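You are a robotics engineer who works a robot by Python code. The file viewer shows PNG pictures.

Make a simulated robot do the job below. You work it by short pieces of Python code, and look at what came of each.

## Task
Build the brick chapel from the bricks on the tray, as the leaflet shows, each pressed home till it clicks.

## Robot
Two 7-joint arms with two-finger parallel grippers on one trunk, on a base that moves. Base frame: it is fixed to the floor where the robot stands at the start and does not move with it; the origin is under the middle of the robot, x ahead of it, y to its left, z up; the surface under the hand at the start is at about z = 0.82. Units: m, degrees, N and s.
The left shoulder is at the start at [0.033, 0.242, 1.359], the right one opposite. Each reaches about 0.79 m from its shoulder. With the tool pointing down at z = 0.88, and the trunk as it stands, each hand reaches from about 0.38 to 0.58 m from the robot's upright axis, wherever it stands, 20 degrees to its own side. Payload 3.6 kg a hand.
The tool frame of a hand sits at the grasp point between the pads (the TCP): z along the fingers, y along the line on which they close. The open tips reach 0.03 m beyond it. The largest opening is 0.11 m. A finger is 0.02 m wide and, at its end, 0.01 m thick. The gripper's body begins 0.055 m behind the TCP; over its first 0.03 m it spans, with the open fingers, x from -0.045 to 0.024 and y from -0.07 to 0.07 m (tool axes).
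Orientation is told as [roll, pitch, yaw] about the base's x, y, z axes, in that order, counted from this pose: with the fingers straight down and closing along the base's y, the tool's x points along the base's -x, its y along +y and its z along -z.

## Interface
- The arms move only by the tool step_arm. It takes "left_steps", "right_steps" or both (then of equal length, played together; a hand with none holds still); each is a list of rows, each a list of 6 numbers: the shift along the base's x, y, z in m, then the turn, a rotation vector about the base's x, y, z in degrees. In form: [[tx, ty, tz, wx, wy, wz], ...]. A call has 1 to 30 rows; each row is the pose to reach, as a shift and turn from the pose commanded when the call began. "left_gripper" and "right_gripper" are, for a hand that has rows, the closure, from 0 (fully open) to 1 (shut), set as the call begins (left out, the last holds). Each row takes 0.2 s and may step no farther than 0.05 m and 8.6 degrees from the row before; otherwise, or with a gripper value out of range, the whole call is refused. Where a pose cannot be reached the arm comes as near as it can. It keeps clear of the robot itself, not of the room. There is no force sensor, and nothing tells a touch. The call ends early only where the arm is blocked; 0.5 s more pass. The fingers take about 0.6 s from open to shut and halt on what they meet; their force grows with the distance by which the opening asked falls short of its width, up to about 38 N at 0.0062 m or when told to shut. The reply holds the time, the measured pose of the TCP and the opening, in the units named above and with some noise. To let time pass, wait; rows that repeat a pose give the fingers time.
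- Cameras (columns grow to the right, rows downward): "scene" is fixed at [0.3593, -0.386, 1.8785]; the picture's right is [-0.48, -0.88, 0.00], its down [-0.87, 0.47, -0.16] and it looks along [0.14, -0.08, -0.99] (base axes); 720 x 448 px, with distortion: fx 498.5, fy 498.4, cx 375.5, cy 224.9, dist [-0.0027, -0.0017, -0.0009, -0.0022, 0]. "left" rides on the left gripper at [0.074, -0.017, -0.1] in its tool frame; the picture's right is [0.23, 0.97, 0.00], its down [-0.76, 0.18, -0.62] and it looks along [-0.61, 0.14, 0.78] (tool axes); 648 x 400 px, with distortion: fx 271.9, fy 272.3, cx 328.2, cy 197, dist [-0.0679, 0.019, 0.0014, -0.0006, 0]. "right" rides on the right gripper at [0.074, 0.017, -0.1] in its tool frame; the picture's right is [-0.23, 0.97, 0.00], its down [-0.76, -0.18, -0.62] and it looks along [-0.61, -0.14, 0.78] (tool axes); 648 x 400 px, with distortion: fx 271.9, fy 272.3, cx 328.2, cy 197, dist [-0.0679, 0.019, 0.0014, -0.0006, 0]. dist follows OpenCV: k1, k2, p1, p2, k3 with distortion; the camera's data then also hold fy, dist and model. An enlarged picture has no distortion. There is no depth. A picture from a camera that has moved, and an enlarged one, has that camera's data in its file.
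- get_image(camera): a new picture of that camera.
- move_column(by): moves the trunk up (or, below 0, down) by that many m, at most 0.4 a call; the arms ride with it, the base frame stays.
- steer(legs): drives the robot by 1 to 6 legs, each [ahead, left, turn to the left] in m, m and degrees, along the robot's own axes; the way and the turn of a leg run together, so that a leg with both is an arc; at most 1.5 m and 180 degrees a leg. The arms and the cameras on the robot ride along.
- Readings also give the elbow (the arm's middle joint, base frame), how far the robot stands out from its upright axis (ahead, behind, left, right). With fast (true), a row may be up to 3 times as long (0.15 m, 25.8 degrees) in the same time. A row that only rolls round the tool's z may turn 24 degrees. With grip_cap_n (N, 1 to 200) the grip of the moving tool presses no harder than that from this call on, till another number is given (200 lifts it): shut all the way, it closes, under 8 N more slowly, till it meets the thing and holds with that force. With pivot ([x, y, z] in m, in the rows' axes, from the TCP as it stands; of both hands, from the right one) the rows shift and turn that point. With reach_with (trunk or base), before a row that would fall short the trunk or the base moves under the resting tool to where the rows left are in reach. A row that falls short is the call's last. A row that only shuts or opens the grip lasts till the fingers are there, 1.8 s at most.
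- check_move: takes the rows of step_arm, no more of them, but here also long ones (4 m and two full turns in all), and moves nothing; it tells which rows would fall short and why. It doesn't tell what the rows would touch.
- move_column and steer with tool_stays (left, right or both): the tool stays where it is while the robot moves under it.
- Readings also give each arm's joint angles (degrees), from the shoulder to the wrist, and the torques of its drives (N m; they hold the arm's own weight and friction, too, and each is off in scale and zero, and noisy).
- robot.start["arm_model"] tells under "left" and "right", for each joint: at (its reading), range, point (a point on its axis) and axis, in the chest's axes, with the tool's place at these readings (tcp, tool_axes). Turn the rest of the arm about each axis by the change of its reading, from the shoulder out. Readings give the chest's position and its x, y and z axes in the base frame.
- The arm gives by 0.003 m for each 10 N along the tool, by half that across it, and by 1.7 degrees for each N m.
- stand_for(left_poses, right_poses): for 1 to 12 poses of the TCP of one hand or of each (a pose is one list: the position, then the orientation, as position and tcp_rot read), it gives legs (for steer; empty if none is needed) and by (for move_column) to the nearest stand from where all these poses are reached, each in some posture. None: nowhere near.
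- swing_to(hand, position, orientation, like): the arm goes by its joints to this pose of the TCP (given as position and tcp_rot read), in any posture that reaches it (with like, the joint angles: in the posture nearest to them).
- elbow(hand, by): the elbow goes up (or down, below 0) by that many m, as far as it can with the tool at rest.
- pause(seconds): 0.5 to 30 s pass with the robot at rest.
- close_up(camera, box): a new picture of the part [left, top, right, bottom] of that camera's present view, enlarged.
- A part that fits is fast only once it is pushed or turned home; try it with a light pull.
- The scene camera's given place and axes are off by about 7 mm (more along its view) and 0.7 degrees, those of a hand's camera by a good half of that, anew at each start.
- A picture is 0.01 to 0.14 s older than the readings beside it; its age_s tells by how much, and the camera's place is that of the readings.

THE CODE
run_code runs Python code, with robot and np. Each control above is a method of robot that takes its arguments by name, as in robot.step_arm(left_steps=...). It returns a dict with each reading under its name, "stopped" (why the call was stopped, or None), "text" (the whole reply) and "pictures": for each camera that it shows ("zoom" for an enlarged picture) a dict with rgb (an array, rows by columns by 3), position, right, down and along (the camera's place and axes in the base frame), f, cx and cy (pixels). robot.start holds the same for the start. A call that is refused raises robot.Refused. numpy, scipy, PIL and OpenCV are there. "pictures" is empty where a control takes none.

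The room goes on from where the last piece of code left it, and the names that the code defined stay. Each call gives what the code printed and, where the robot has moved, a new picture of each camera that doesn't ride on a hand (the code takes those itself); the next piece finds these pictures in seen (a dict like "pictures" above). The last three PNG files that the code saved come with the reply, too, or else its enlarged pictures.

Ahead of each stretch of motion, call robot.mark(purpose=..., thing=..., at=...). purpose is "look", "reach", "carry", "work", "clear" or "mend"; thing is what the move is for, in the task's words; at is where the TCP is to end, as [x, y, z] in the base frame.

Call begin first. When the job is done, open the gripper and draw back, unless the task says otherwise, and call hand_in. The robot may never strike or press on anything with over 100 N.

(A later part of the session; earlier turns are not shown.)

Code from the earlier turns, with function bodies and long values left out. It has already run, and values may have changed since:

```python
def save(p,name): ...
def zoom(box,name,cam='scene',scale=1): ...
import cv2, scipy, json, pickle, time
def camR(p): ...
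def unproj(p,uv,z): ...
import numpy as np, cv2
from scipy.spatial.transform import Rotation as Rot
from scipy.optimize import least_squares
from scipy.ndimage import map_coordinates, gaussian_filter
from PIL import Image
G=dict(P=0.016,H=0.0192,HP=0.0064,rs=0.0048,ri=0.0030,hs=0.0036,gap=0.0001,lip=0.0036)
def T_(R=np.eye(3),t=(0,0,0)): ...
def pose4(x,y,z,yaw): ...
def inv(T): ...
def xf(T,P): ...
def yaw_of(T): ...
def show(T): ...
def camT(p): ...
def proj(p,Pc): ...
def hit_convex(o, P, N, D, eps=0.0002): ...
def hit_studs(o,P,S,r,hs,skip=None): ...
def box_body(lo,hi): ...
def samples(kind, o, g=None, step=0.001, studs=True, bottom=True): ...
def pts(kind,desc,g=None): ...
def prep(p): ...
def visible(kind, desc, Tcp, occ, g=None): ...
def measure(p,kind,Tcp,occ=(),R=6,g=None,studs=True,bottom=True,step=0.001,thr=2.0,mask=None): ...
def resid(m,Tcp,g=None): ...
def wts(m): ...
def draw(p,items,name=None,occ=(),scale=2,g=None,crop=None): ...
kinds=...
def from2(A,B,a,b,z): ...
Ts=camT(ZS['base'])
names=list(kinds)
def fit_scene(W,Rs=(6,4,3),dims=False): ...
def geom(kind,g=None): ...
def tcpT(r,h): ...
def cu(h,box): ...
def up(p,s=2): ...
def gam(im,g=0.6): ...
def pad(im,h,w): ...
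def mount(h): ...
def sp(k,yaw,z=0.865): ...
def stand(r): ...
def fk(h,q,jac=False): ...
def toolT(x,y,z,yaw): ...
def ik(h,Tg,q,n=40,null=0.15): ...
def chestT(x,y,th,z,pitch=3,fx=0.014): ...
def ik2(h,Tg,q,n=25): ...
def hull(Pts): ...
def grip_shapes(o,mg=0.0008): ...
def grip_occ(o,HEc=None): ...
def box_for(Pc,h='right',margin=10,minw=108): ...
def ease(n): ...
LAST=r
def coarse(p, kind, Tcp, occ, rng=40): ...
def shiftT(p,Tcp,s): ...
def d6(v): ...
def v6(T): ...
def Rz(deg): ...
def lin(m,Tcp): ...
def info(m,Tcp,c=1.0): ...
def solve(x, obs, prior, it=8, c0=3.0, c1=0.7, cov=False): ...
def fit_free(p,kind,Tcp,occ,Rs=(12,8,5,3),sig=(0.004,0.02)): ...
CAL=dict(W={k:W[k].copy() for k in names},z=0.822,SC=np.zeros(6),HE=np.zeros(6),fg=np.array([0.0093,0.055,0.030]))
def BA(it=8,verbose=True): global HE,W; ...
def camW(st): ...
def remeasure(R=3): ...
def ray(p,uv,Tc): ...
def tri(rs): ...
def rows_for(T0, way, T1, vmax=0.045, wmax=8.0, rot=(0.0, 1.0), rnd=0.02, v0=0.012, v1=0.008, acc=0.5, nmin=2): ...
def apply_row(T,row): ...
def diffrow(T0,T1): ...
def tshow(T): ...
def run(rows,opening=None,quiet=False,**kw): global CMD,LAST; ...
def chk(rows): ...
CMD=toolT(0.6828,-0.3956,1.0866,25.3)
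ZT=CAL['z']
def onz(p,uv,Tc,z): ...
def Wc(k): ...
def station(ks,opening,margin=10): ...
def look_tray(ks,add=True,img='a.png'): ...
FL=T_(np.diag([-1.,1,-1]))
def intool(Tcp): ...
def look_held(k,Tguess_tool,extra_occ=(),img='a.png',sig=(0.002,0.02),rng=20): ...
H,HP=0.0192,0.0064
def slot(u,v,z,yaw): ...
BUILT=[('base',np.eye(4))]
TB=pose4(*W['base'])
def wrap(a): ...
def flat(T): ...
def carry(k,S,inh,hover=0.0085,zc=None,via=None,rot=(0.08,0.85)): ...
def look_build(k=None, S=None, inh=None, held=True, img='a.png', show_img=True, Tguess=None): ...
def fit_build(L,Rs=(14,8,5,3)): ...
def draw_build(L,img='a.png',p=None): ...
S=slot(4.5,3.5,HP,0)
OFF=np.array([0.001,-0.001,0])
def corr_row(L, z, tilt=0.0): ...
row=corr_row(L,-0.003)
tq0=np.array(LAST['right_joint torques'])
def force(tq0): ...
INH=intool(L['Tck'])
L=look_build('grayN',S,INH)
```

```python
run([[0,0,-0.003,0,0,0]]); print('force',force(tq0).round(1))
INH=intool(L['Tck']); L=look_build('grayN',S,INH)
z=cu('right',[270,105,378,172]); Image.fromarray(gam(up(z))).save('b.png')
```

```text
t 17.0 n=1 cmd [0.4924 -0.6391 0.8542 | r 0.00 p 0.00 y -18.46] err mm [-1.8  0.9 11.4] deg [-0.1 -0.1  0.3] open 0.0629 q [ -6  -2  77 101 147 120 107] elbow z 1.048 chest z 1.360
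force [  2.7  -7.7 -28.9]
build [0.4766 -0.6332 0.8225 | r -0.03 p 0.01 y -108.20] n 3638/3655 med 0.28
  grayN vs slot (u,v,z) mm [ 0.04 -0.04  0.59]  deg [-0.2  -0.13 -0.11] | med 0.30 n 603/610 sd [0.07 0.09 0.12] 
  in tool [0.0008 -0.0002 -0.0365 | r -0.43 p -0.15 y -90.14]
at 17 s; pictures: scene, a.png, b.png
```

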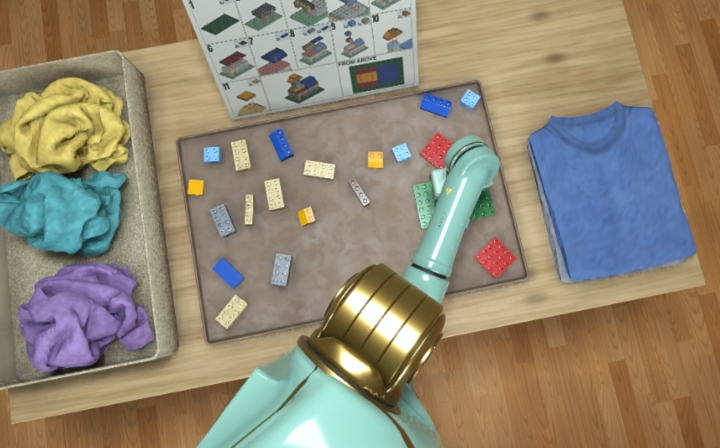

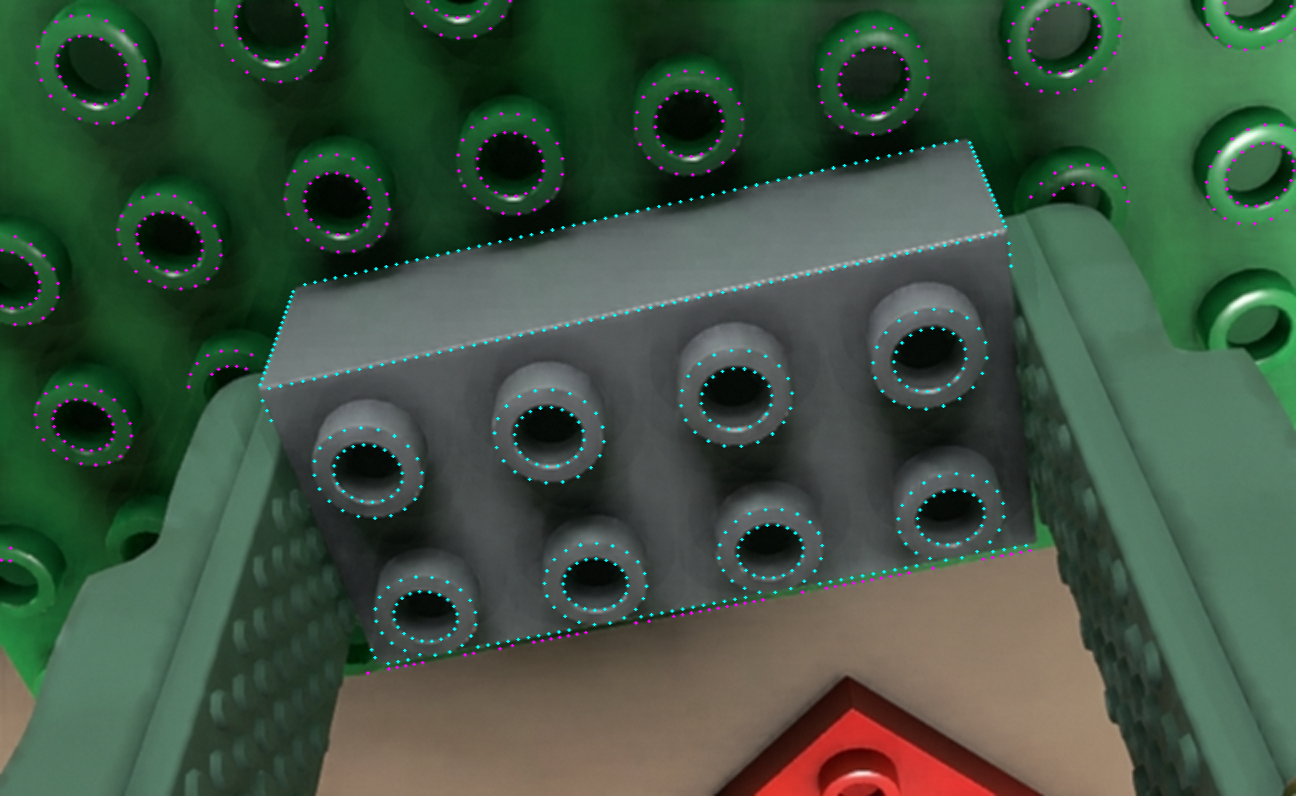

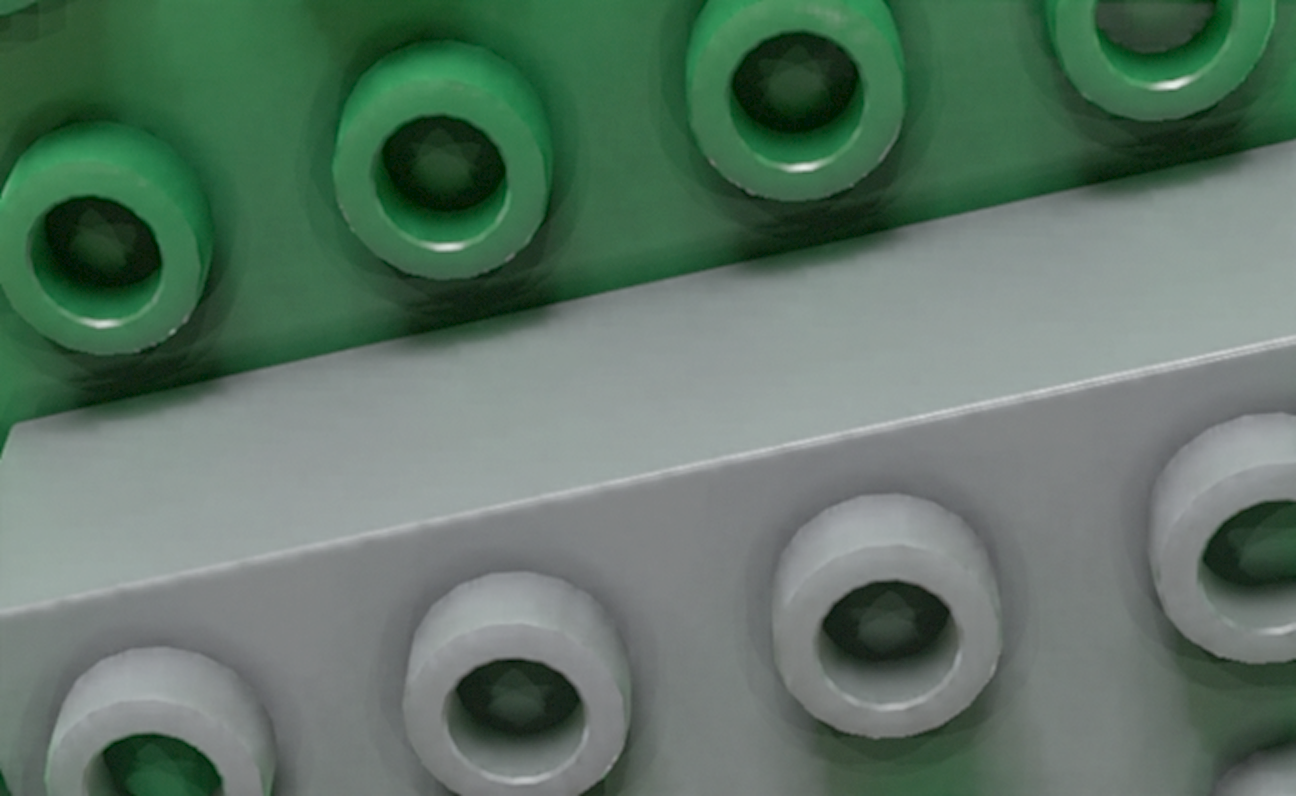

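```python
def sub(m,sel): return {**m,'desc':m['desc'][sel],'uv':m['uv'][sel],'n':m['n'][sel],'g':m['g'][sel],'P':m['P'][sel]}
def fit_dims(ms,T0,keys):
    def f(x):
        g=dict(G); g.update({k:G[k]+x[6+i]-1e-3 for i,k in enumerate(keys)})
        return np.concatenate([resid(m,T0@d6(x[:6]-1e-3),g)*wts(m) for m in ms])
    s=least_squares(f,np.full(6+len(keys),1e-3),loss='cauchy',f_scale=0.5,x_scale=1e-3,max_nfev=20)
    return T0@d6(s.x[:6]-1e-3),{k:round((G[k]+s.x[6+i]-1e-3)*1000,2) for i,k in enumerate(keys)},np.median(abs(s.fun))
mb=[o[0] for o in L['obs'] if o[0]['name']=='base']; mk=[o[0] for o in L['obs'] if o[0]['name']=='grayN']
Tb1,gb,md=fit_dims(mb,L['Tcb'],['hs','rs','ri','gap']); print('base',gb,md)
Tk1,gk1,md=fit_dims(mk,L['Tck'],['hs','rs','ri','gap','H']); print('brick',gk1,md)
e=diffrow(S,inv(Tb1)@Tk1); print(e[:3]*1000,e[3:])
for typ in (1,2):
    Tb2,gb,md=fit_dims([sub(m,m['desc'][:,0]==typ) for m in mb],L['Tcb'],['rs' if typ==1 else 'ri'])
    Tk2,gk2,md2=fit_dims([sub(m,m['desc'][:,0]==typ) for m in mk],L['Tck'],['rs' if typ==1 else 'ri'])
    e=diffrow(S,inv(Tb2)@Tk2); print(typ,gb,gk2,md,md2,e[:3]*1000,e[3:])
Tb2,gb,md=fit_dims([sub(m,m['desc'][:,0]==0) for m in mb if (m['desc'][:,0]==0).any()],L['Tcb'],[]); Tk2,gk2,md2=fit_dims([sub(m,m['desc'][:,0]==0) for m in mk],L['Tck'],[])
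e=diffrow(S,inv(Tb2)@Tk2); print('edges',md,md2,e[:3]*1000,e[3:])
draw_build(L,'a.png',L['pics'][0]); draw_build(L,'b.png',L['pics'][1])
```

```text
base {'hs': np.float64(4.23), 'rs': np.float64(4.63), 'ri': np.float64(2.94), 'gap': np.float64(0.27)} 0.15406480240788145
brick {'hs': np.float64(3.87), 'rs': np.float64(4.61), 'ri': np.float64(2.91), 'gap': np.float64(0.32), 'H': np.float64(19.05)} 0.11249864773665763
[-0.0201 -0.211   1.1028] [-0.2793  0.0728 -0.0037]
1 {'rs': np.float64(4.63)} {'rs': np.float64(4.6)} 0.17370348274058237 0.15474804096025585 [0.0275 0.0795 0.4259] [ 0.2341 -0.0631 -0.0028]
2 {'ri': np.float64(2.95)} {'ri': np.float64(2.9)} 0.11644071167593043 0.0831858994390008 [0.0587 0.0979 0.4631] [0.1692 0.0776 0.0218]
edges 0.18318540514468226 0.10990722723364983 [ 0.0113 -0.04    0.6716] [-0.2819 -0.2111 -0.1468]
at 17 s; pictures: a.png, b.png
```

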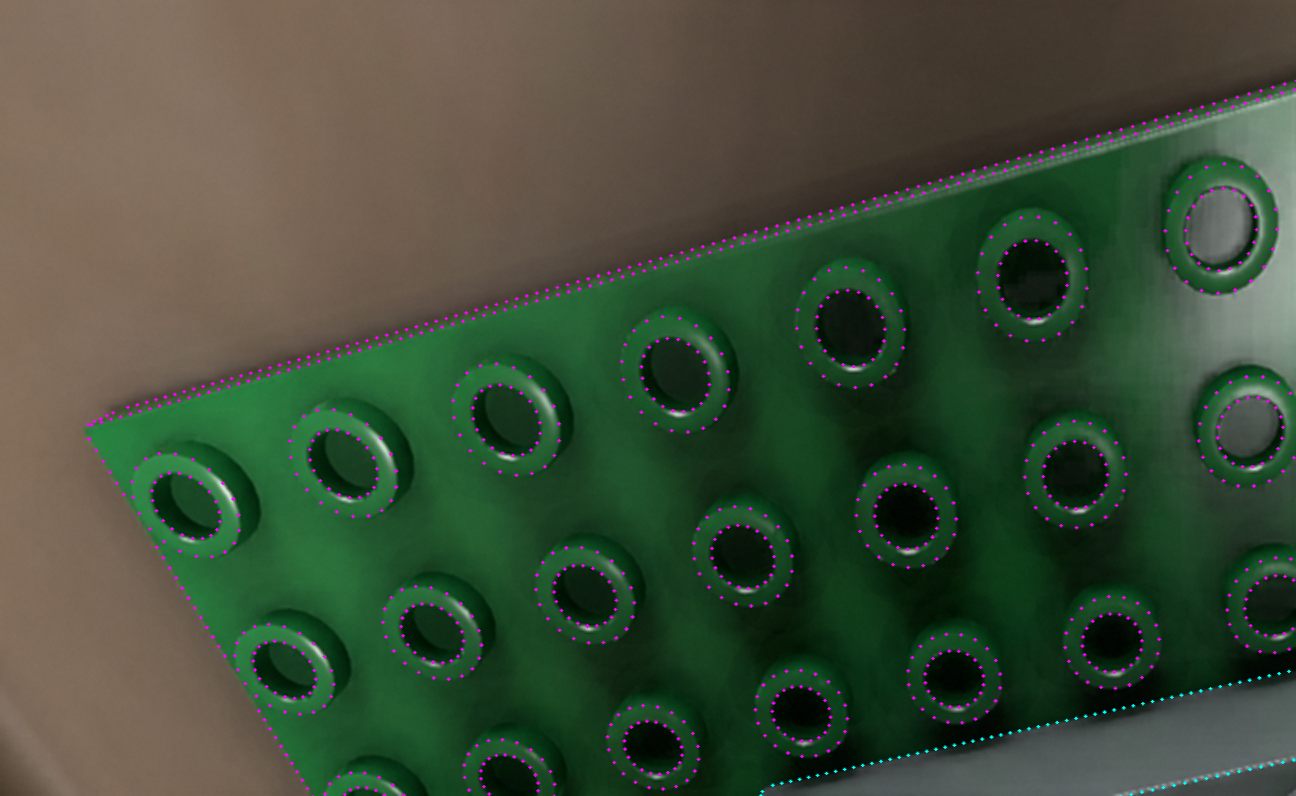

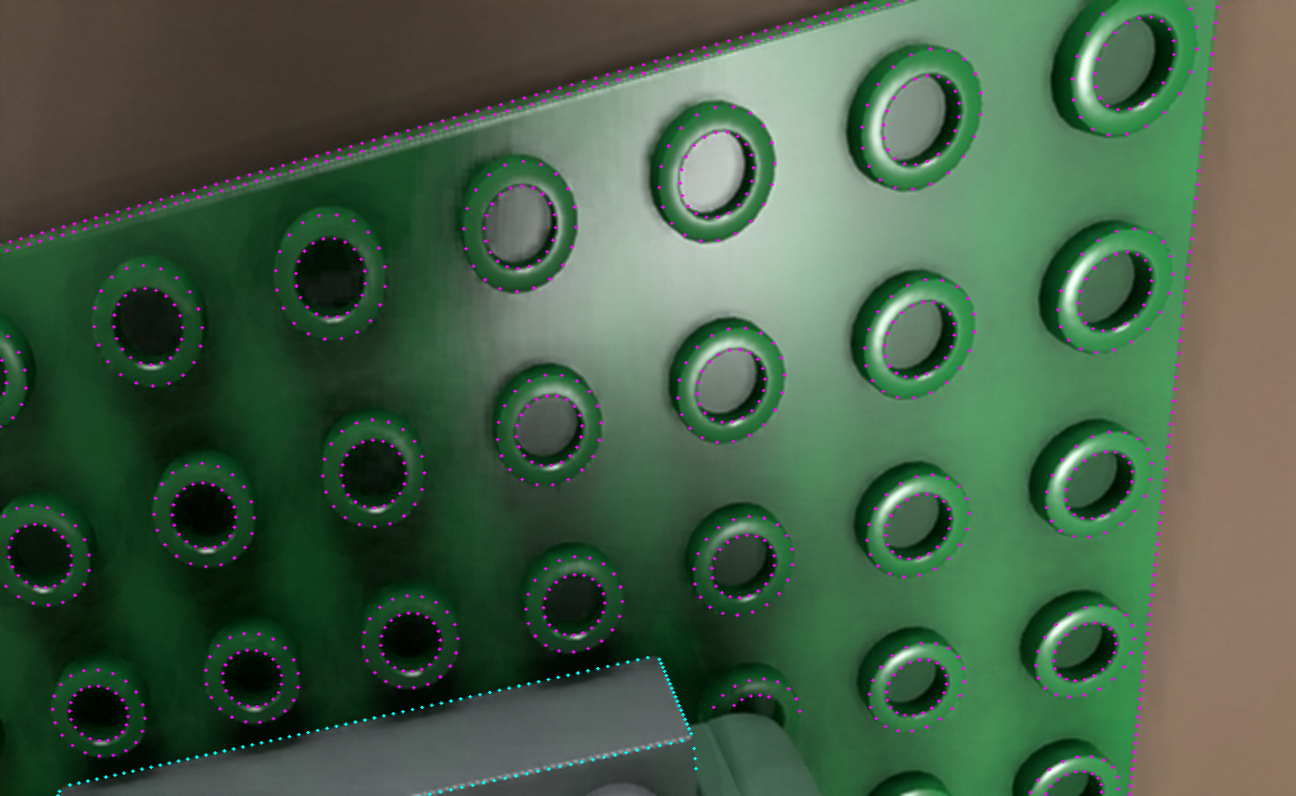

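```python
run([[0,0,-0.0025,0,0,0],[0,0,-0.005,0,0,0]]); print('force',force(tq0).round(1))
INH=intool(L['Tck']); L=look_build('grayN',S,INH)
```

```text
t 17.7 n=2 cmd [0.4924 -0.6391 0.8492 | r 0.00 p 0.00 y -18.46] err mm [-1.8  0.9 16.3] deg [-0.1 -0.1  0.3] open 0.0629 q [ -6  -2  77 101 147 119 107] elbow z 1.049 chest z 1.360
force [  9.4 -13.8 -49. ]
build [0.4766 -0.6331 0.8225 | r -0.04 p 0.01 y -108.20] n 3612/3632 med 0.28
  grayN vs slot (u,v,z) mm [ 0.04 -0.03  0.58]  deg [-0.16 -0.13 -0.11] | med 0.30 n 603/610 sd [0.07 0.09 0.12] 
  in tool [0.0008 -0.0002 -0.0365 | r -0.43 p -0.15 y -90.14]
at 18 s; pictures: scene, a.png
```

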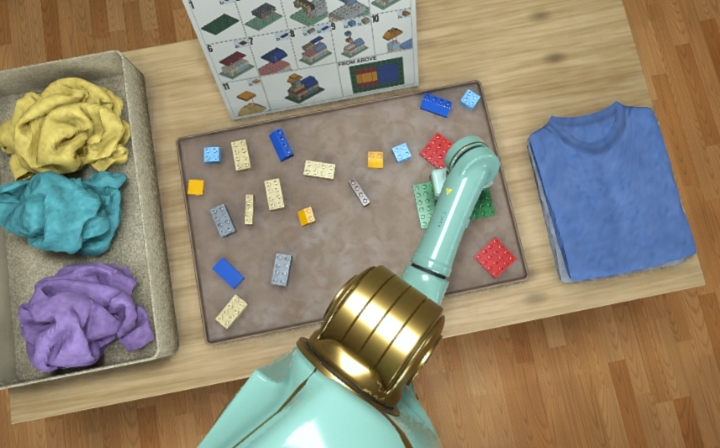

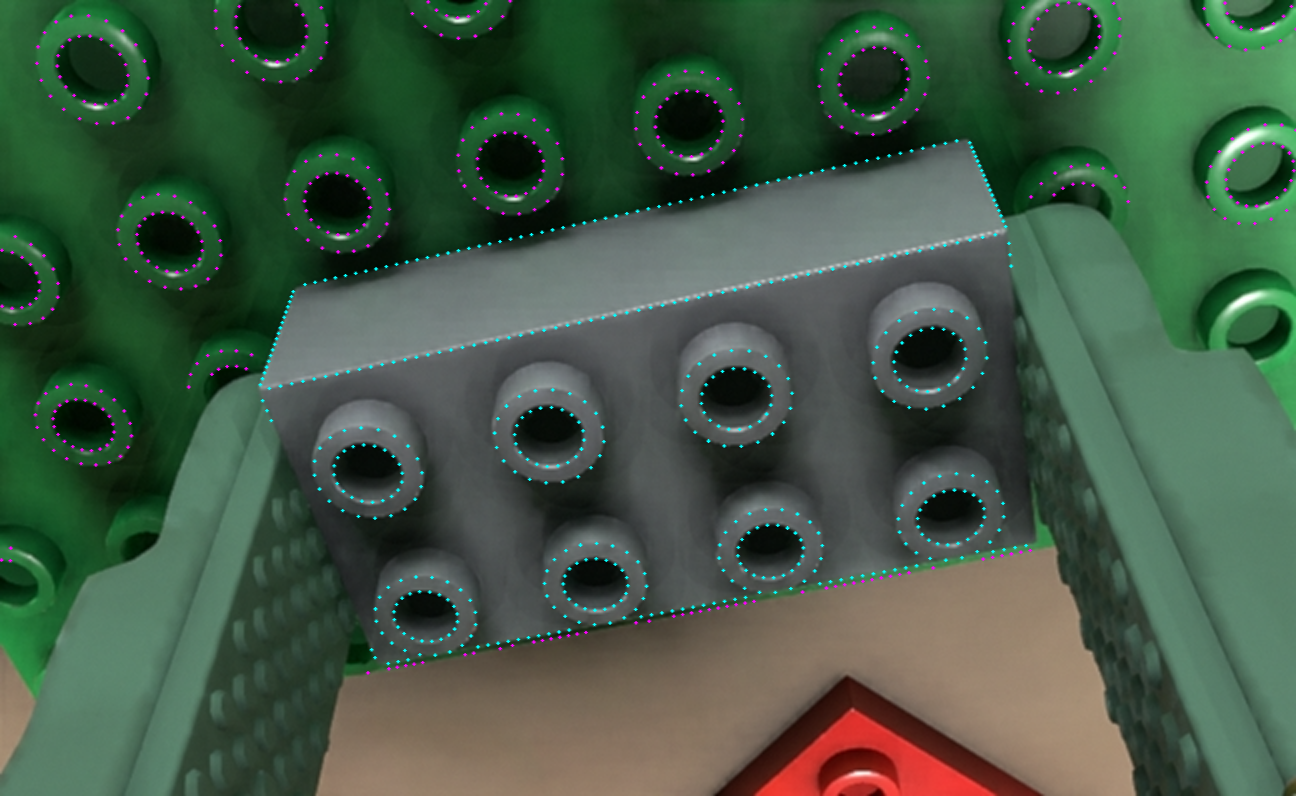

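```python
FREE=set(names)-{'base'}
def foot(k):
    m=geom(kinds[k]); return xf(pose4(*Wc(k)),[[sx*m['a'],sy*m['b'],0] for sx,sy in ((1,1),(1,-1),(-1,-1),(-1,1))])[:,:2]
TRAY=np.array([(0.885,-0.171),(0.685,-0.822),(0.257,-0.683),(0.461,-0.038)])
def clearance(k,Tg,o):
    Pf=np.array([(x,s*y,0.03) for s in (-1,1) for x in np.linspace(-0.01,0.01,5) for y in np.linspace(o/2,o/2+0.011,3)]); Pw=xf(Tg,Pf)[:,:2]; out={}
    for n in list(FREE-{k})+['base']:
        c=(foot(n)*1000).astype(np.float32); out[n]=min(-cv2.pointPolygonTest(c,(float(p[0]*1000),float(p[1]*1000)),True) for p in Pw)
    out['rim(outer)']=min(cv2.pointPolygonTest((TRAY*1000).astype(np.float32),(float(p[0]*1000),float(p[1]*1000)),True) for p in Pw)
    return {n:round(v,1) for n,v in sorted(out.items(),key=lambda t:t[1])[:3]}
def build_top(): return max(xf(TB@T,[0,0,geom(kinds[n])['h']])[2] for n,T in BUILT)+0.0045
def grasp_pose(B,g):
    # B: part pose; g: dict(yaw hint, tip height over the part's bottom, offset in the part's frame, axis)
    y=yaw_of(B)+(90 if g['ax']=='L' else 0); step=90 if g['ax']=='Q' else 180
    y=y+step*np.round((g['yaw']-y)/step); p=xf(T_(Rz(yaw_of(B)),B[:3,3]),[*g.get('off',(0,0)),0])
    return toolT(p[0],p[1],B[2,3]+g['tip']+0.030,y)
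def release(k,S,L,width,extra=0.012,what=''):
    global TB,OFF
    robot.mark(purpose='clear',thing=what,at=[float(v) for v in tcpT(LAST,'right')[:3,3]])
    up_=L['neutral']-CMD[2,3]
    run([[0,0,up_,0,0,0]],quiet=True); run([[0]*6],opening=width+extra)
    L2=look_build(k,S,held=False,Tguess=L['rel']); TB=L2['Tc']@L2['Tcb']; TB=pose4(TB[0,3],TB[1,3],ZT,yaw_of(TB))
    Sx=S.copy(); Sx[2,3]=L2['rel'][2,3]; BUILT.append((k,Sx)); FREE.discard(k); return L2
def reach(k,g,what,via=None,rot=(0.1,0.85)):
    Tg=grasp_pose(pose4(*Wc(k)),g); Tg[:3,3]+=OFF*[1,1,0]; print('clearance',clearance(k,Tg,g['o']))
    at=[float(v) for v in Tg[:3,3]]; m=geom(kinds[k]); Tg[2,3]=ZT+m['h']+(0.0041 if len(m['S']) else 0)+0.007+0.030
    z0=max(build_top()+0.018+0.030,ZT+0.0235+0.02+0.03,CMD[2,3]+0.03); z1=ZT+0.0235+0.025+0.03
    way=[np.r_[CMD[:2,3],z0]]+(via or [])+[np.r_[Tg[:2,3],max(z1,z0-0.04)]]
    rows=rows_for(CMD,way,Tg,rot=rot,rnd=0.025)
    if not chk(rows): raise RuntimeError('reach')
    robot.mark(purpose='reach',thing=what,at=at)
    run(rows,opening=g['o'])
    return look_tray([k],add=True)
L['neutral']=CMD[2,3]+0.0160
L2=release('grayN',S,L,0.0635,0.016,'grey 2x4 brick (step 2)')
g=dict(ax='L',yaw=52,tip=0.0075,o=0.0795)
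st=reach('grayF',g,'second grey 2x4 brick (step 2)')
print(show(FL@intool(st['T']['grayF'])))
```

```text
t 19.0 n=1 cmd [0.4924 -0.6391 0.8652 | r 0.00 p 0.00 y -18.46] err mm [-2.1 -1.9  1.1] deg [-0.1 -0.1  0.3] open 0.0795 q [ -6  -2  77 102 146 120 106] elbow z 1.050 chest z 1.360
build [0.4766 -0.6348 0.8227 | r 0.22 p -0.08 y -108.07] n 3160/3829 med 1.04
  grayN vs slot (u,v,z) mm [-1.46  0.61  0.75]  deg [-0.46  0.06 -0.23] | med 0.42 n 569/686 sd [0.08 0.11 0.15] 
  in tool [0.0007 0.0025 -0.0375 | r -0.42 p 0.12 y -90.08]
clearance {'osL': 47.2, 'tanD': 54.6, 'btile': 66.5}
t 23.4 n=15 cmd [0.5195 -0.2456 0.8830 | r 0.00 p 0.00 y 52.63] err mm [-0.3 -1.3  3. ] deg [-0.1 -0.2 -0.1] open 0.0795 q [-16  -3  -7 117 131 124 114] elbow z 1.054 chest z 1.359
grayF shift [3 3] med 0.27 found 0.98 [0.5186 -0.2439 0.8226 | r -0.15 p -0.12 y 142.69] vs [  0.5185  -0.2446   0.8227 142.6305]
[0.0012 0.0025 -0.0626 | r -0.01 p -0.27 y 90.20]
at 23 s; pictures: scene, a.png
```

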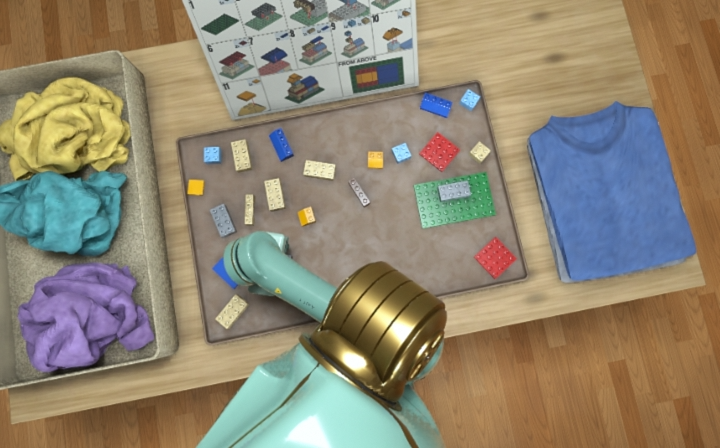

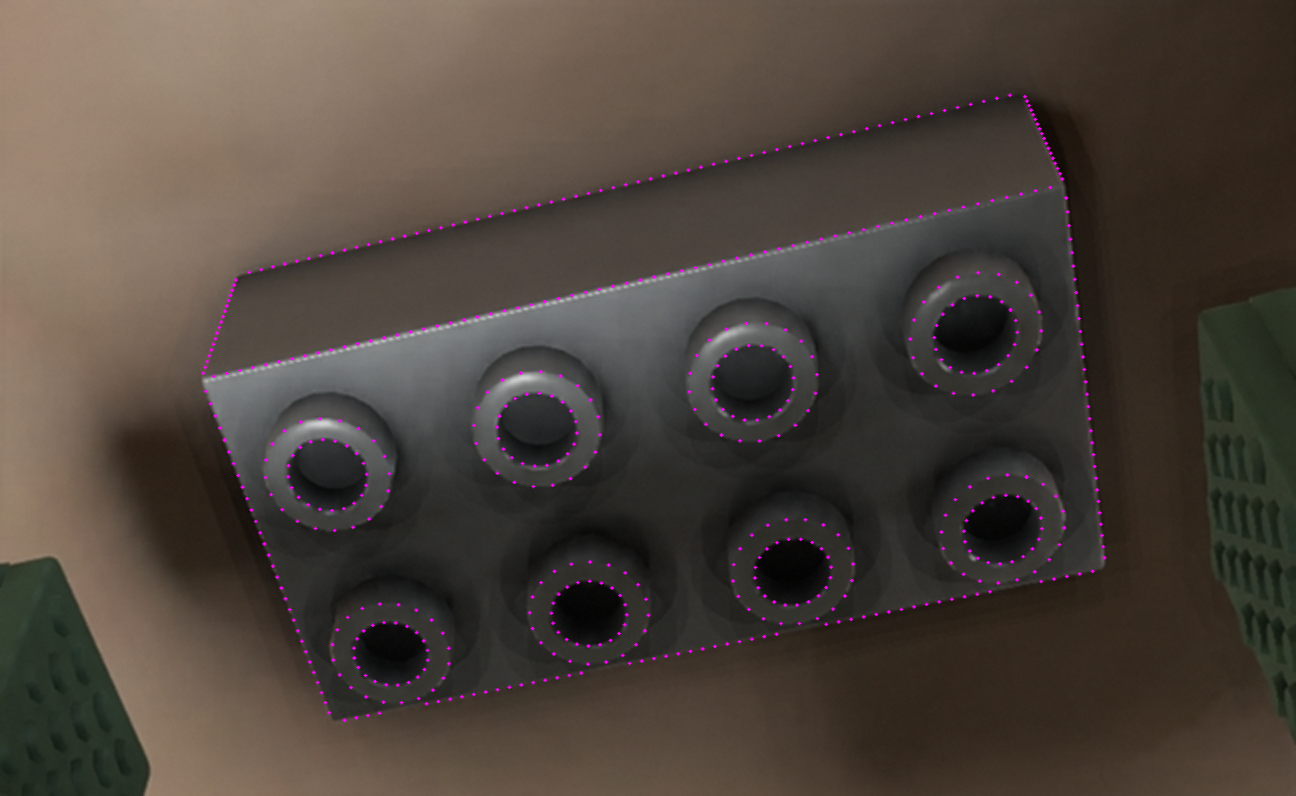

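```python
def coarse_build(L):
    # planar search of the build's place, on all pictures together
    B=L['built']; items=[(kinds[n],L['Tcb']@T) for n,T in B]+([(kinds[L['k']],L['Tck'])] if L['k'] else []); data=[]
    for p in L['pics']:
        F=prep(p); gx=gaussian_filter(np.gradient(F,axis=1),(1,1,0)); gy=gaussian_filter(np.gradient(F,axis=0),(1,1,0)); PP=[];NN=[]
        for i,(n,T) in enumerate(B):
            Tc=L['Tcb']@T; d=samples(kinds[n],inv(Tc)[:3,3],None,0.002,bottom=False); d=d[visible(kinds[n],d,Tc,L['gocc']+items[:i]+items[i+1:])]
            if len(d)==0: continue
            Pp,Tn=pts(kinds[n],d); uv=proj(p,xf(Tc,Pp)); t=proj(p,xf(Tc,Pp+1e-4*Tn))-uv; t/=np.linalg.norm(t,axis=1,keepdims=True)
            ok=(uv>30).all(1)&(uv[:,0]<618)&(uv[:,1]<368); PP.append(xf(T,Pp)[ok]); NN.append(np.c_[-t[:,1],t[:,0]][ok])
        if PP and len(np.vstack(PP)): data.append((p,gx,gy,np.vstack(PP),np.vstack(NN)))
    def score(v):
        Tc=L['Tcb']@pose4(v[0],v[1],v[2],v[3]); s=0
        for p,gx,gy,Pp,N in data:
            uv=np.round(proj(p,xf(Tc,Pp))).astype(int); u=np.clip(uv[:,0],0,gx.shape[1]-1); w=np.clip(uv[:,1],0,gx.shape[0]-1)
            s+=np.sqrt(np.minimum(np.linalg.norm(gx[w,u]*N[:,:1]+gy[w,u]*N[:,1:],axis=1),10)).sum()
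        return s
    g=np.arange(-0.005,0.0051,0.0005); best=max(((x,y,0,0) for x in g for y in g),key=score)
    for it in range(2):
        best=max(((best[0]+x,best[1]+y,best[2]+z,best[3]+a) for x in (-4e-4,0,4e-4) for y in (-4e-4,0,4e-4) for z in (-8e-4,0,8e-4) for a in (-0.4,0,0.4)),key=score)
    D=pose4(*best); T1=L['Tcb']@D
    if L['k'] and not L['held']: L['Tck']=T1@inv(L['Tcb'])@L['Tck']
    L['Tcb']=T1; return best
_fb=fit_build
def fit_build(L,Rs=(8,5,3)):
    b=coarse_build(L); print('coarse',np.round(np.array(b)*[1000,1000,1000,1],1),end=' '); _fb(L,Rs)
L2['Tck']=L2['Tcb']@L['rel']; fit_build(L2); draw_build(L2,'a.png')
def scene_build(img='b.png',update=True):
    global TB
    TS=Ts@d6(CAL['SC']); p=robot.close_up(camera='scene',box=[395,162,515,237])['pictures']['zoom']; x=np.zeros(3); T0=inv(TS)@TB
    f=lambda x:T0@pose4(x[0],x[1],0,np.degrees(x[2]))
    for R in (10,6,3):
        items=[(kinds[n],f(x)@T) for n,T in BUILT]; obs=[]
        for i,(n,T) in enumerate(BUILT):
            m=measure(p,kinds[n],f(x)@T,items[:i]+items[i+1:],R=R)
            if m and len(m['uv'])>8: obs.append((m,lambda x,T=T:f(x)@T,[0,1,2]))
        x=solve(x,obs,lambda x:x/0.01,5,R/2,0.7)
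    T=TS@f(x); print('scene: plate',show(T),'med',[round(o[0]['med'],2) for o in obs])
    if img: draw(p,[(kinds[n],f(x)@Tn) for n,Tn in BUILT],img)
    if update: TB=pose4(T[0,3],T[1,3],ZT,yaw_of(T))
    return p
BUILT[-1]=('grayN',S.copy()); BUILT[-1][1][2,3]+=0.0005
_=scene_build()
```

```text
coarse [1.5 0.1 0.8 0. ] build [0.4765 -0.6364 0.8232 | r 0.00 p -0.02 y -108.27] n 3893/3922 med 0.28
  grayN vs slot (u,v,z) mm [ 0.   -0.13  0.76]  deg [-0.32 -0.13 -0.09] | med 0.30 n 682/687 sd [0.06 0.08 0.1 ] 
  in tool [0.0004 -0.0007 -0.0371 | r -0.50 p -0.01 y -90.14]
scene: plate [0.4756 -0.6352 0.8227 | r 0.00 p 0.00 y -108.18] med [np.float64(0.46), np.float64(0.31)]
at 23 s; pictures: a.png, b.png
```

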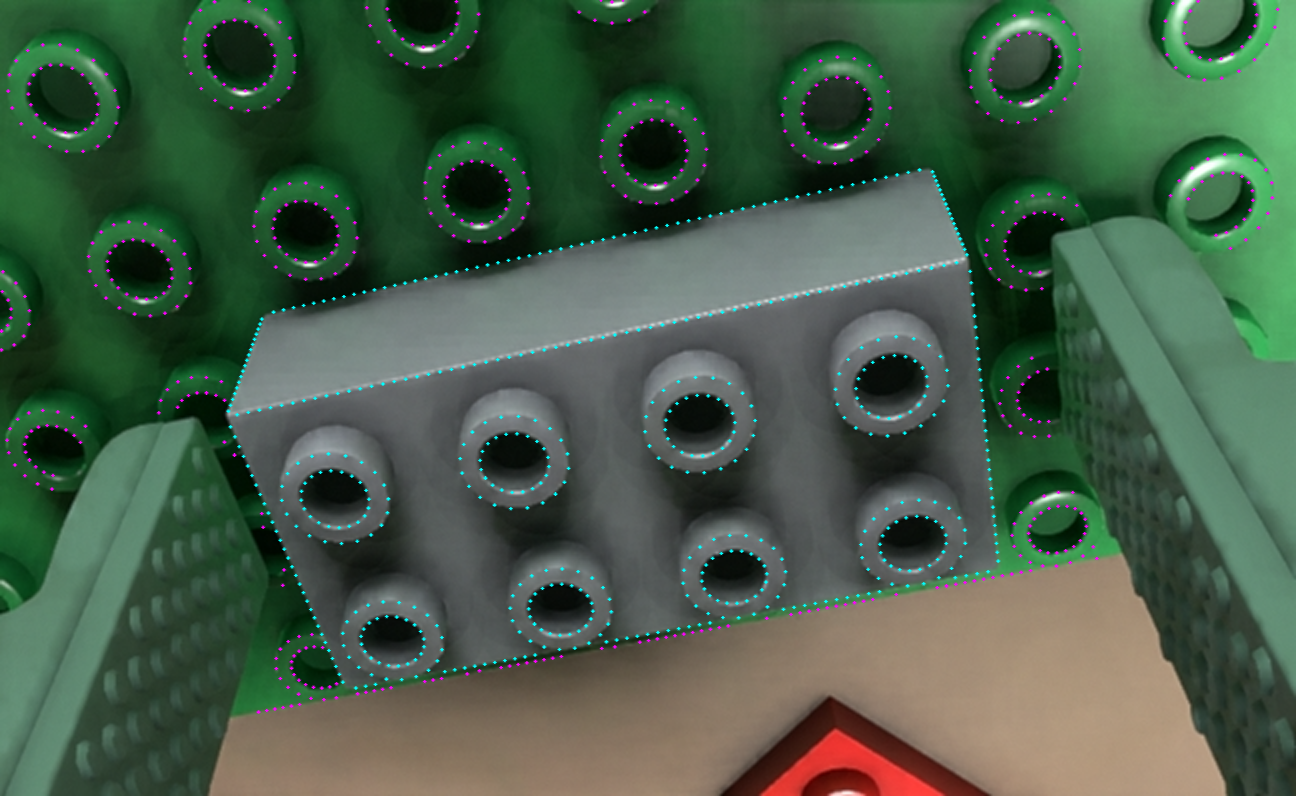

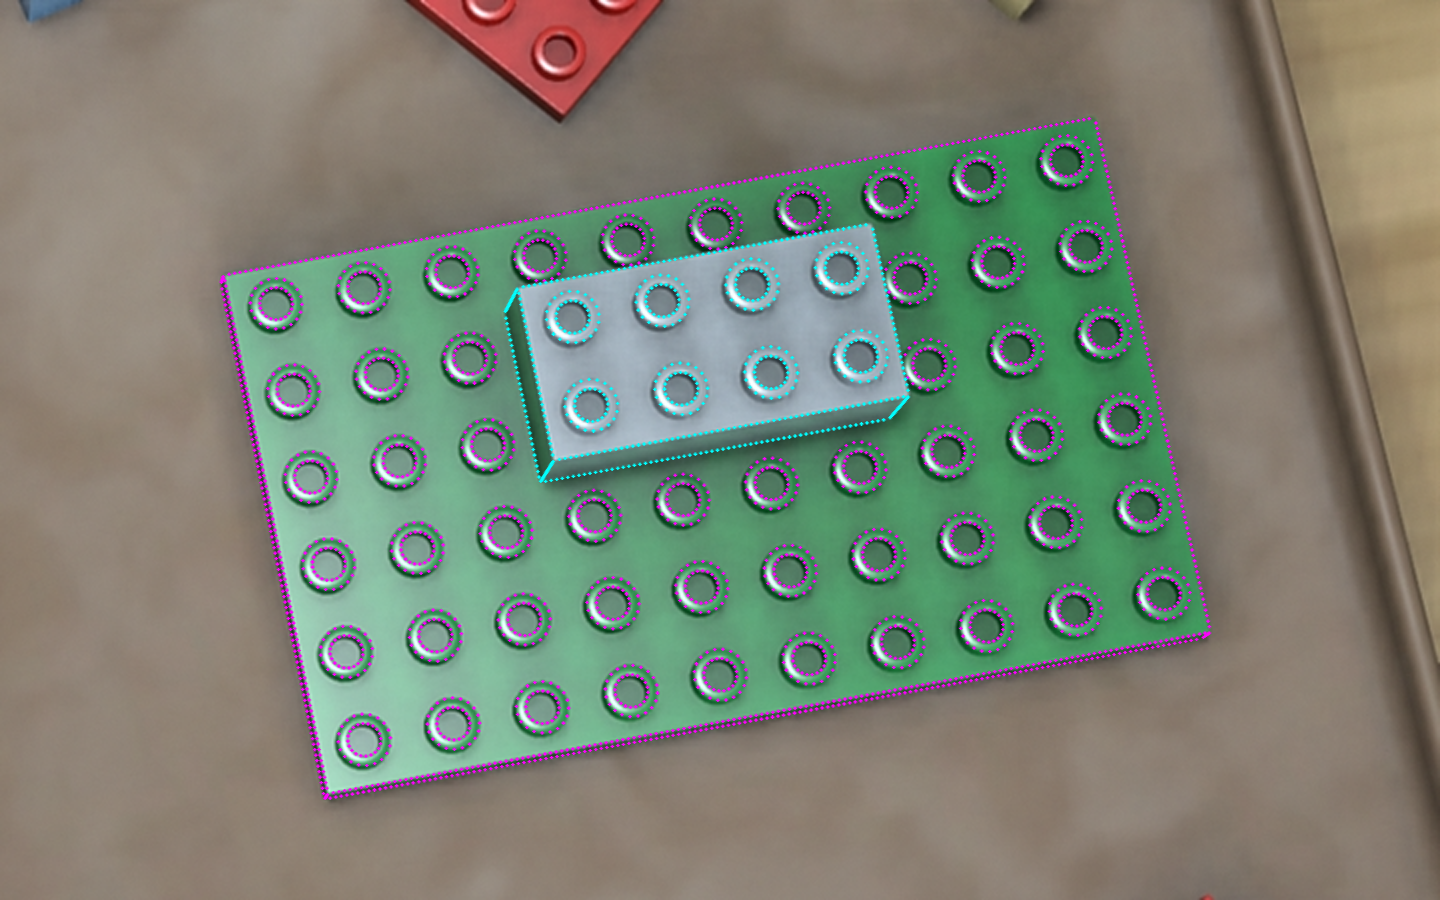

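```python
def grasp(k,g,st=None):
    global INH
    st=st or look_tray([k],add=False); assert st['ok'][k]
    B=CMD@intool(st['T'][k]); Tg=grasp_pose(B,g); d=diffrow(CMD,Tg); print('go',(d[:3]*1000).round(1),d[3:].round(2)); assert np.linalg.norm(d[:2])<0.008
    rows=rows_for(CMD,[],Tg); n=len(rows); f=np.minimum(1,rows[:,2]/rows[-1,2]*1.8)[:,None]; rows[:,[0,1,3,4,5]]=f*rows[-1,[0,1,3,4,5]]
    run(rows); s2=look_tray([k],add=False,img=None); assert s2['ok'][k]
    Tb=intool(s2['T'][k]); print('before closing',show(FL@Tb),'tips above bottom %.1f'%((Tb[2,3]-0.03)*1000))
    return Tb
def close(k,g,Tb):
    global INH
    B=CMD@Tb; Tg=grasp_pose(B,g); d=diffrow(CMD,Tg); dl=CMD[:3,:3].T@d[:3]
    row=np.zeros(6)
    if abs(dl[0])>g.get('tolx',0.0015) or abs(dl[2])>g.get('tolz',0.0012) or abs(dl[1])>0.002: row=d; print('trim',(dl*1000).round(1)); run([row]); Tb=inv(CMD)@B
    run([[0]*6],opening=0)
    Tq=Tb.copy(); Tq[1,3]=-(Tb[:3,:3]@np.r_[g.get('off',(0,0)),0])[1]
    INH,p=look_held(k,Tq); print('tips above bottom %.1f'%((INH[2,3]-0.03)*1000)); return INH
def to_slot(k,S,what,hover=0.0085,**kw):
    global L,INH
    rows,Tg=carry(k,S,INH,hover,**kw)
    robot.mark(purpose='carry',thing=what,at=[float(v) for v in Tg[:3,3]-[0,0,hover]])
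    run(rows); robot.get_image(camera='right'); time.sleep(0.5)
    L=look_build(k,S,INH); INH=intool(L['Tck']); return L
Tb=grasp('grayF',g); close('grayF',g,Tb)
S=slot(4.5,1.5,HP,0)
def fix_sym(k,S,inh,yaw):
    # turn the slot by the part's symmetry so that the tool ends near this yaw
    step={'b22':90,'p44':90,'t22':90,'s24':360,'s22':360}.get(kinds[k],180)
    c=[S@pose4(0,0,0,a) for a in range(0,360,step)]
    return min(c,key=lambda s:abs(wrap(yaw_of(TB@s@inv(inh)@FL)-yaw)))
S=fix_sym('grayF',S,INH,-18)
L=to_slot('grayF',S,'second grey 2x4 brick (step 2)',hover=0.0275)
```

```text
grayF shift [3 3] med 0.27 found 0.99 [0.5186 -0.2439 0.8226 | r -0.16 p -0.12 y 142.69] vs [  0.5185  -0.2446   0.8227 142.6305]
go [ -1.3   2.4 -25.1] [0.  0.  0.2]
t 24.3 n=3 cmd [0.5182 -0.2432 0.8579 | r 0.00 p 0.00 y 52.83] err mm [-0.7 -1.3  0.8] deg [-0.1 -0.   0.3] open 0.0795 q [-16  -3  -7 112 136 117 119] elbow z 1.053 chest z 1.360
grayF shift [-1  6] med 0.32 found 0.98 [0.5192 -0.2440 0.8226 | r -0.02 p -0.16 y 142.63] vs [  0.5185  -0.2446   0.8227 142.6305]
before closing [0.0005 -0.0005 -0.0365 | r 0.05 p -0.18 y 89.67] tips above bottom 6.5
t 25.4 n=1 cmd [0.5182 -0.2432 0.8579 | r 0.00 p 0.00 y 52.83] err mm [-1.6 -0.7  1.2] deg [-0.1 -0.   0.3] open 0.0627 q [-16  -3  -7 112 136 117 119] elbow z 1.053 chest z 1.360
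held grayF shift [-1  1] med 0.36 found 0.97 [0.0005 -0.0001 -0.0365 | r 0.23 p -0.34 y 89.69]
tips above bottom 6.5
t 28.7 n=14 cmd [0.4608 -0.6307 0.8931 | r 0.00 p 0.00 y -17.87] err mm [-1.5  1.5  1.4] deg [-0.1 -0.2 -0. ] open 0.0627 q [-16  -5  74 111 152 126 109] elbow z 1.058 chest z 1.360
coarse [2.  0.1 0.8 0. ] build [0.4754 -0.6372 0.8234 | r 0.05 p -0.04 y -108.22] n 4720/4751 med 0.28
  grayF vs slot (u,v,z) mm [-0.68 -0.49 28.96]  deg [-0.4  0.2 -0.1] | med 0.25 n 600/610 sd [0.07 0.08 0.12] 
  in tool [0.0005 -0.0002 -0.0366 | r 0.59 p -0.10 y 89.59]
at 29 s; pictures: scene, a.png
```

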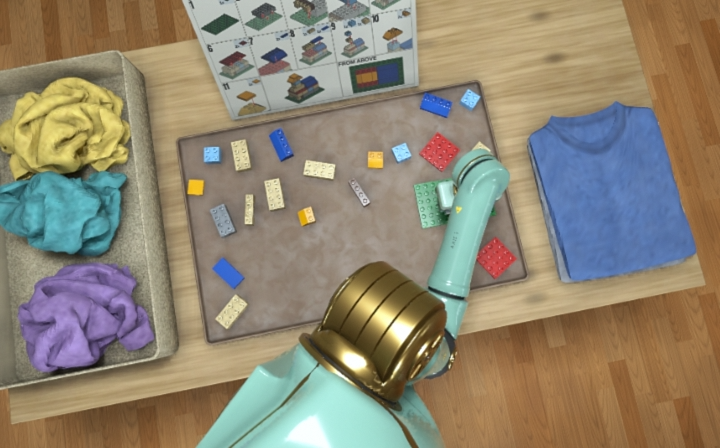

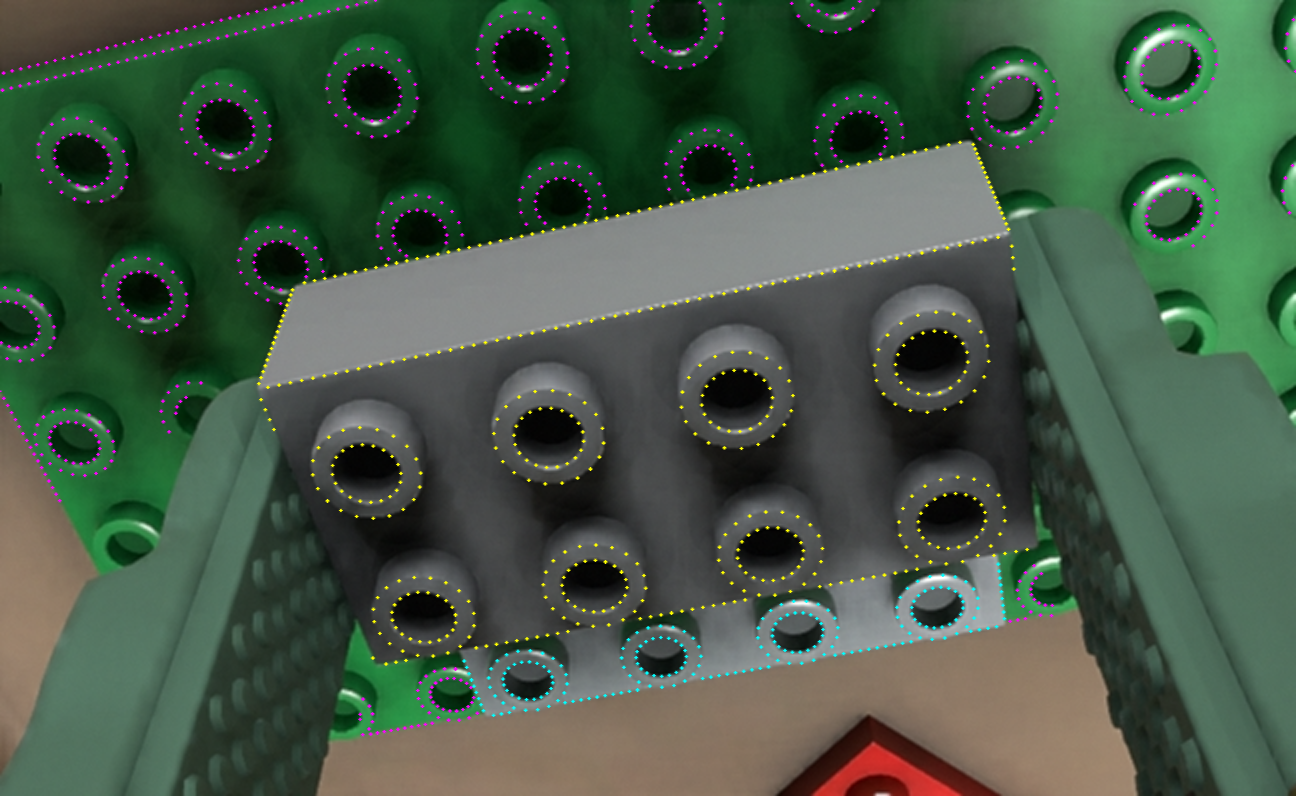

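```python
def lower(k,S,z,side=(0,0)):
    global L,INH
    row=corr_row(L,z); row[:3]+=Rz(yaw_of(TB))@np.r_[side,0]
    rows=rows_for(CMD,[],apply_row(CMD,row)); f=np.minimum(1,rows[:,2]/rows[-1,2]*2.5)[:,None]; rows[:,[0,1,3,4,5]]=f*rows[-1,[0,1,3,4,5]]
    run(rows); TBupd(); time.sleep(0.3); L=look_build(k,S,INH); INH=intool(L['Tck']); return L
def TBupd():
    global TB
    T=L['Tc']@L['Tcb']; TB=pose4(T[0,3],T[1,3],ZT,yaw_of(T))
L=lower('grayF',S,0.0065,(0,-0.001))
```

```text
t 29.8 n=2 cmd [0.4601 -0.6312 0.8706 | r 0.00 p 0.00 y -17.77] err mm [-3.3  0.5 -0.7] deg [ 0.  -0.2 -0.1] open 0.0627 q [-14  -6  75 107 153 120 110] elbow z 1.056 chest z 1.359
coarse [-0.5  0.9 -0.8  0. ] build [0.4763 -0.6371 0.8220 | r 0.01 p -0.07 y -108.17] n 3639/3671 med 0.31
  grayF vs slot (u,v,z) mm [ 0.77 -2.86  5.96]  deg [-0.46  0.15 -0.16] | med 0.25 n 599/610 sd [0.07 0.08 0.12] 
  in tool [0.0005 -0.0002 -0.0365 | r 0.61 p 0.06 y 89.54]
at 30 s; pictures: scene, a.png
```

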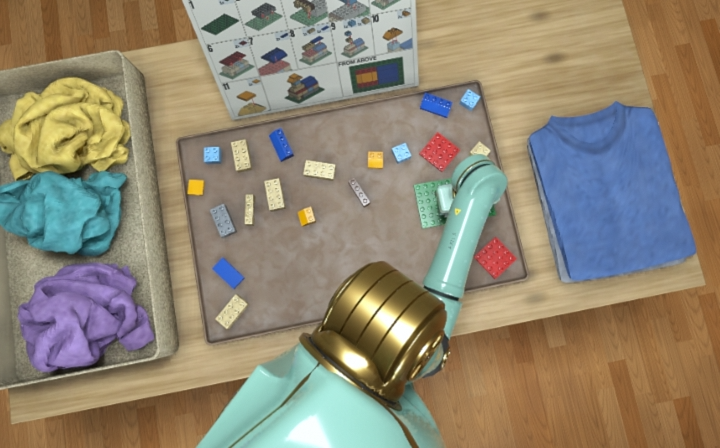

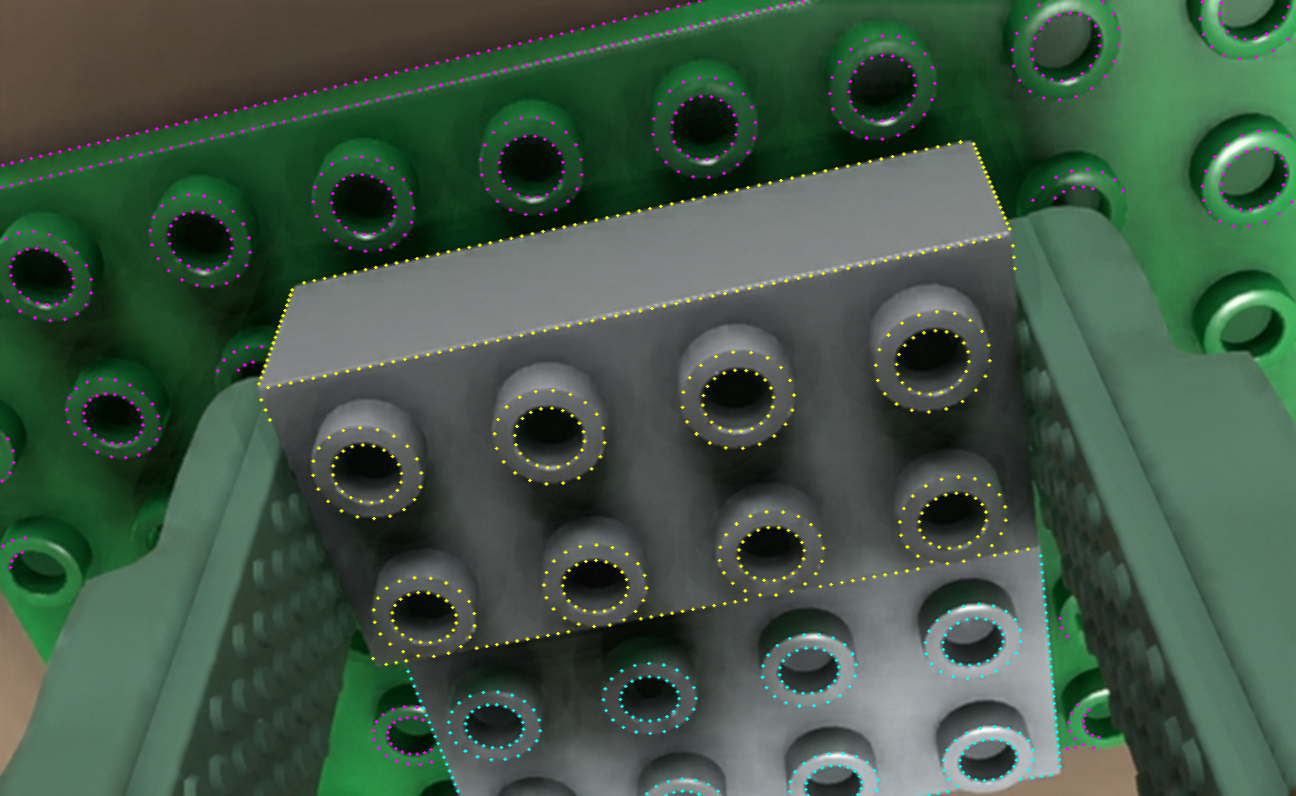

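```python
def align(k,S,z,tol=0.0007,tries=2):
    global L,INH
    for i in range(tries):
        e=L['e']
        if np.abs(e[:2]).max()<tol and abs(e[5])<0.6: return True
        row=corr_row(L,min(z,e[2]-0.0003) if e[2]>0.0049 else max(e[2],0.0046)); print('corr',(row[:3]*1000).round(2),row[3:].round(2))
        run([row*[1,1,0.5,1,1,1],row]); TBupd(); time.sleep(0.3); L=look_build(k,S,INH); INH=intool(L['Tck'])
    return np.abs(L['e'][:2]).max()<tol*1.3
def press(k,S,what,depth=0.0115):
    global L,INH,tq0
    row=corr_row(L,-depth); row[:2]*=0.7; z_seat=CMD[2,3]-L['e'][2]+0.0005; tq0=np.array(LAST['right_joint torques'])
    robot.mark(purpose='work',thing='press home: '+what,at=[float(CMD[0,3]),float(CMD[1,3]),float(z_seat)])
    z1=-(L['e'][2]-0.003); zs=[z1*0.5,z1]+list(np.linspace(z1,row[2],4)[1:])
    run([np.r_[row[:2],z,row[3:]] for z in zs]); print('force',force(tq0).round(1))
    TBupd(); time.sleep(0.3); L=look_build(k,S,INH); INH=intool(L['Tck']); L['neutral']=z_seat; return L
if align('grayF',S,0.005): L=press('grayF',S,'second grey 2x4 brick')
```

```text
corr [ 2.95 -0.16 -0.96] [0.   0.   0.16]
t 30.4 n=2 cmd [0.4631 -0.6314 0.8697 | r 0.00 p 0.00 y -17.61] err mm [-3.5 -1.   1.2] deg [ 0.2 -0.2  0.2] open 0.0627 q [-12  -6  76 106 152 120 108] elbow z 1.052 chest z 1.360
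coarse [-1.  -1.1 -0.8  0.4] build [0.4756 -0.6360 0.8223 | r 0.02 p -0.06 y -108.01] n 3707/3742 med 0.30
  grayF vs slot (u,v,z) mm [1.36 0.1  6.27]  deg [-0.43  0.13  0.21] | med 0.27 n 599/610 sd [0.07 0.09 0.12] 
  in tool [0.0005 -0.0002 -0.0365 | r 0.58 p 0.04 y 89.55]
corr [ 0.33  1.32 -1.27] [ 0.    0.   -0.21]
t 30.9 n=2 cmd [0.4634 -0.6300 0.8684 | r 0.00 p 0.00 y -17.82] err mm [-2.7  0.   1.5] deg [ 0.1 -0.1 -0.2] open 0.0627 q [-12  -6  76 106 152 120 109] elbow z 1.052 chest z 1.360
coarse [ 1.4  1.4 -0.8  0. ] build [0.4766 -0.6376 0.8222 | r 0.07 p -0.07 y -108.02] n 3629/3656 med 0.30
  grayF vs slot (u,v,z) mm [-0.53  0.18  4.94]  deg [-0.48  0.07 -0.3 ] | med 0.25 n 601/610 sd [0.07 0.09 0.12] 
  in tool [0.0005 -0.0002 -0.0365 | r 0.62 p 0.06 y 89.54]
t 32.2 n=5 cmd [0.4632 -0.6304 0.8520 | r 0.00 p 0.00 y -17.52] err mm [-2.4 -0.2 13.5] deg [-0.  -0.1 -0.1] open 0.0627 q [-12  -5  75 105 153 118 109] elbow z 1.056 chest z 1.359
force [  5.2  -4.4 -30. ]
coarse [-2.5  0.5  0.   0. ] build [0.4780 -0.6353 0.8224 | r 0.00 p 0.04 y -107.88] n 3231/3266 med 0.36
  grayF vs slot (u,v,z) mm [-0.06 -0.01  1.09]  deg [ 0.27  0.03 -0.06] | med 0.61 n 602/611 sd [0.07 0.1  0.13] 
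  in tool [0.0006 -0.0001 -0.0360 | r -0.09 p -0.04 y 89.56]
at 32 s; pictures: scene, a.png
```

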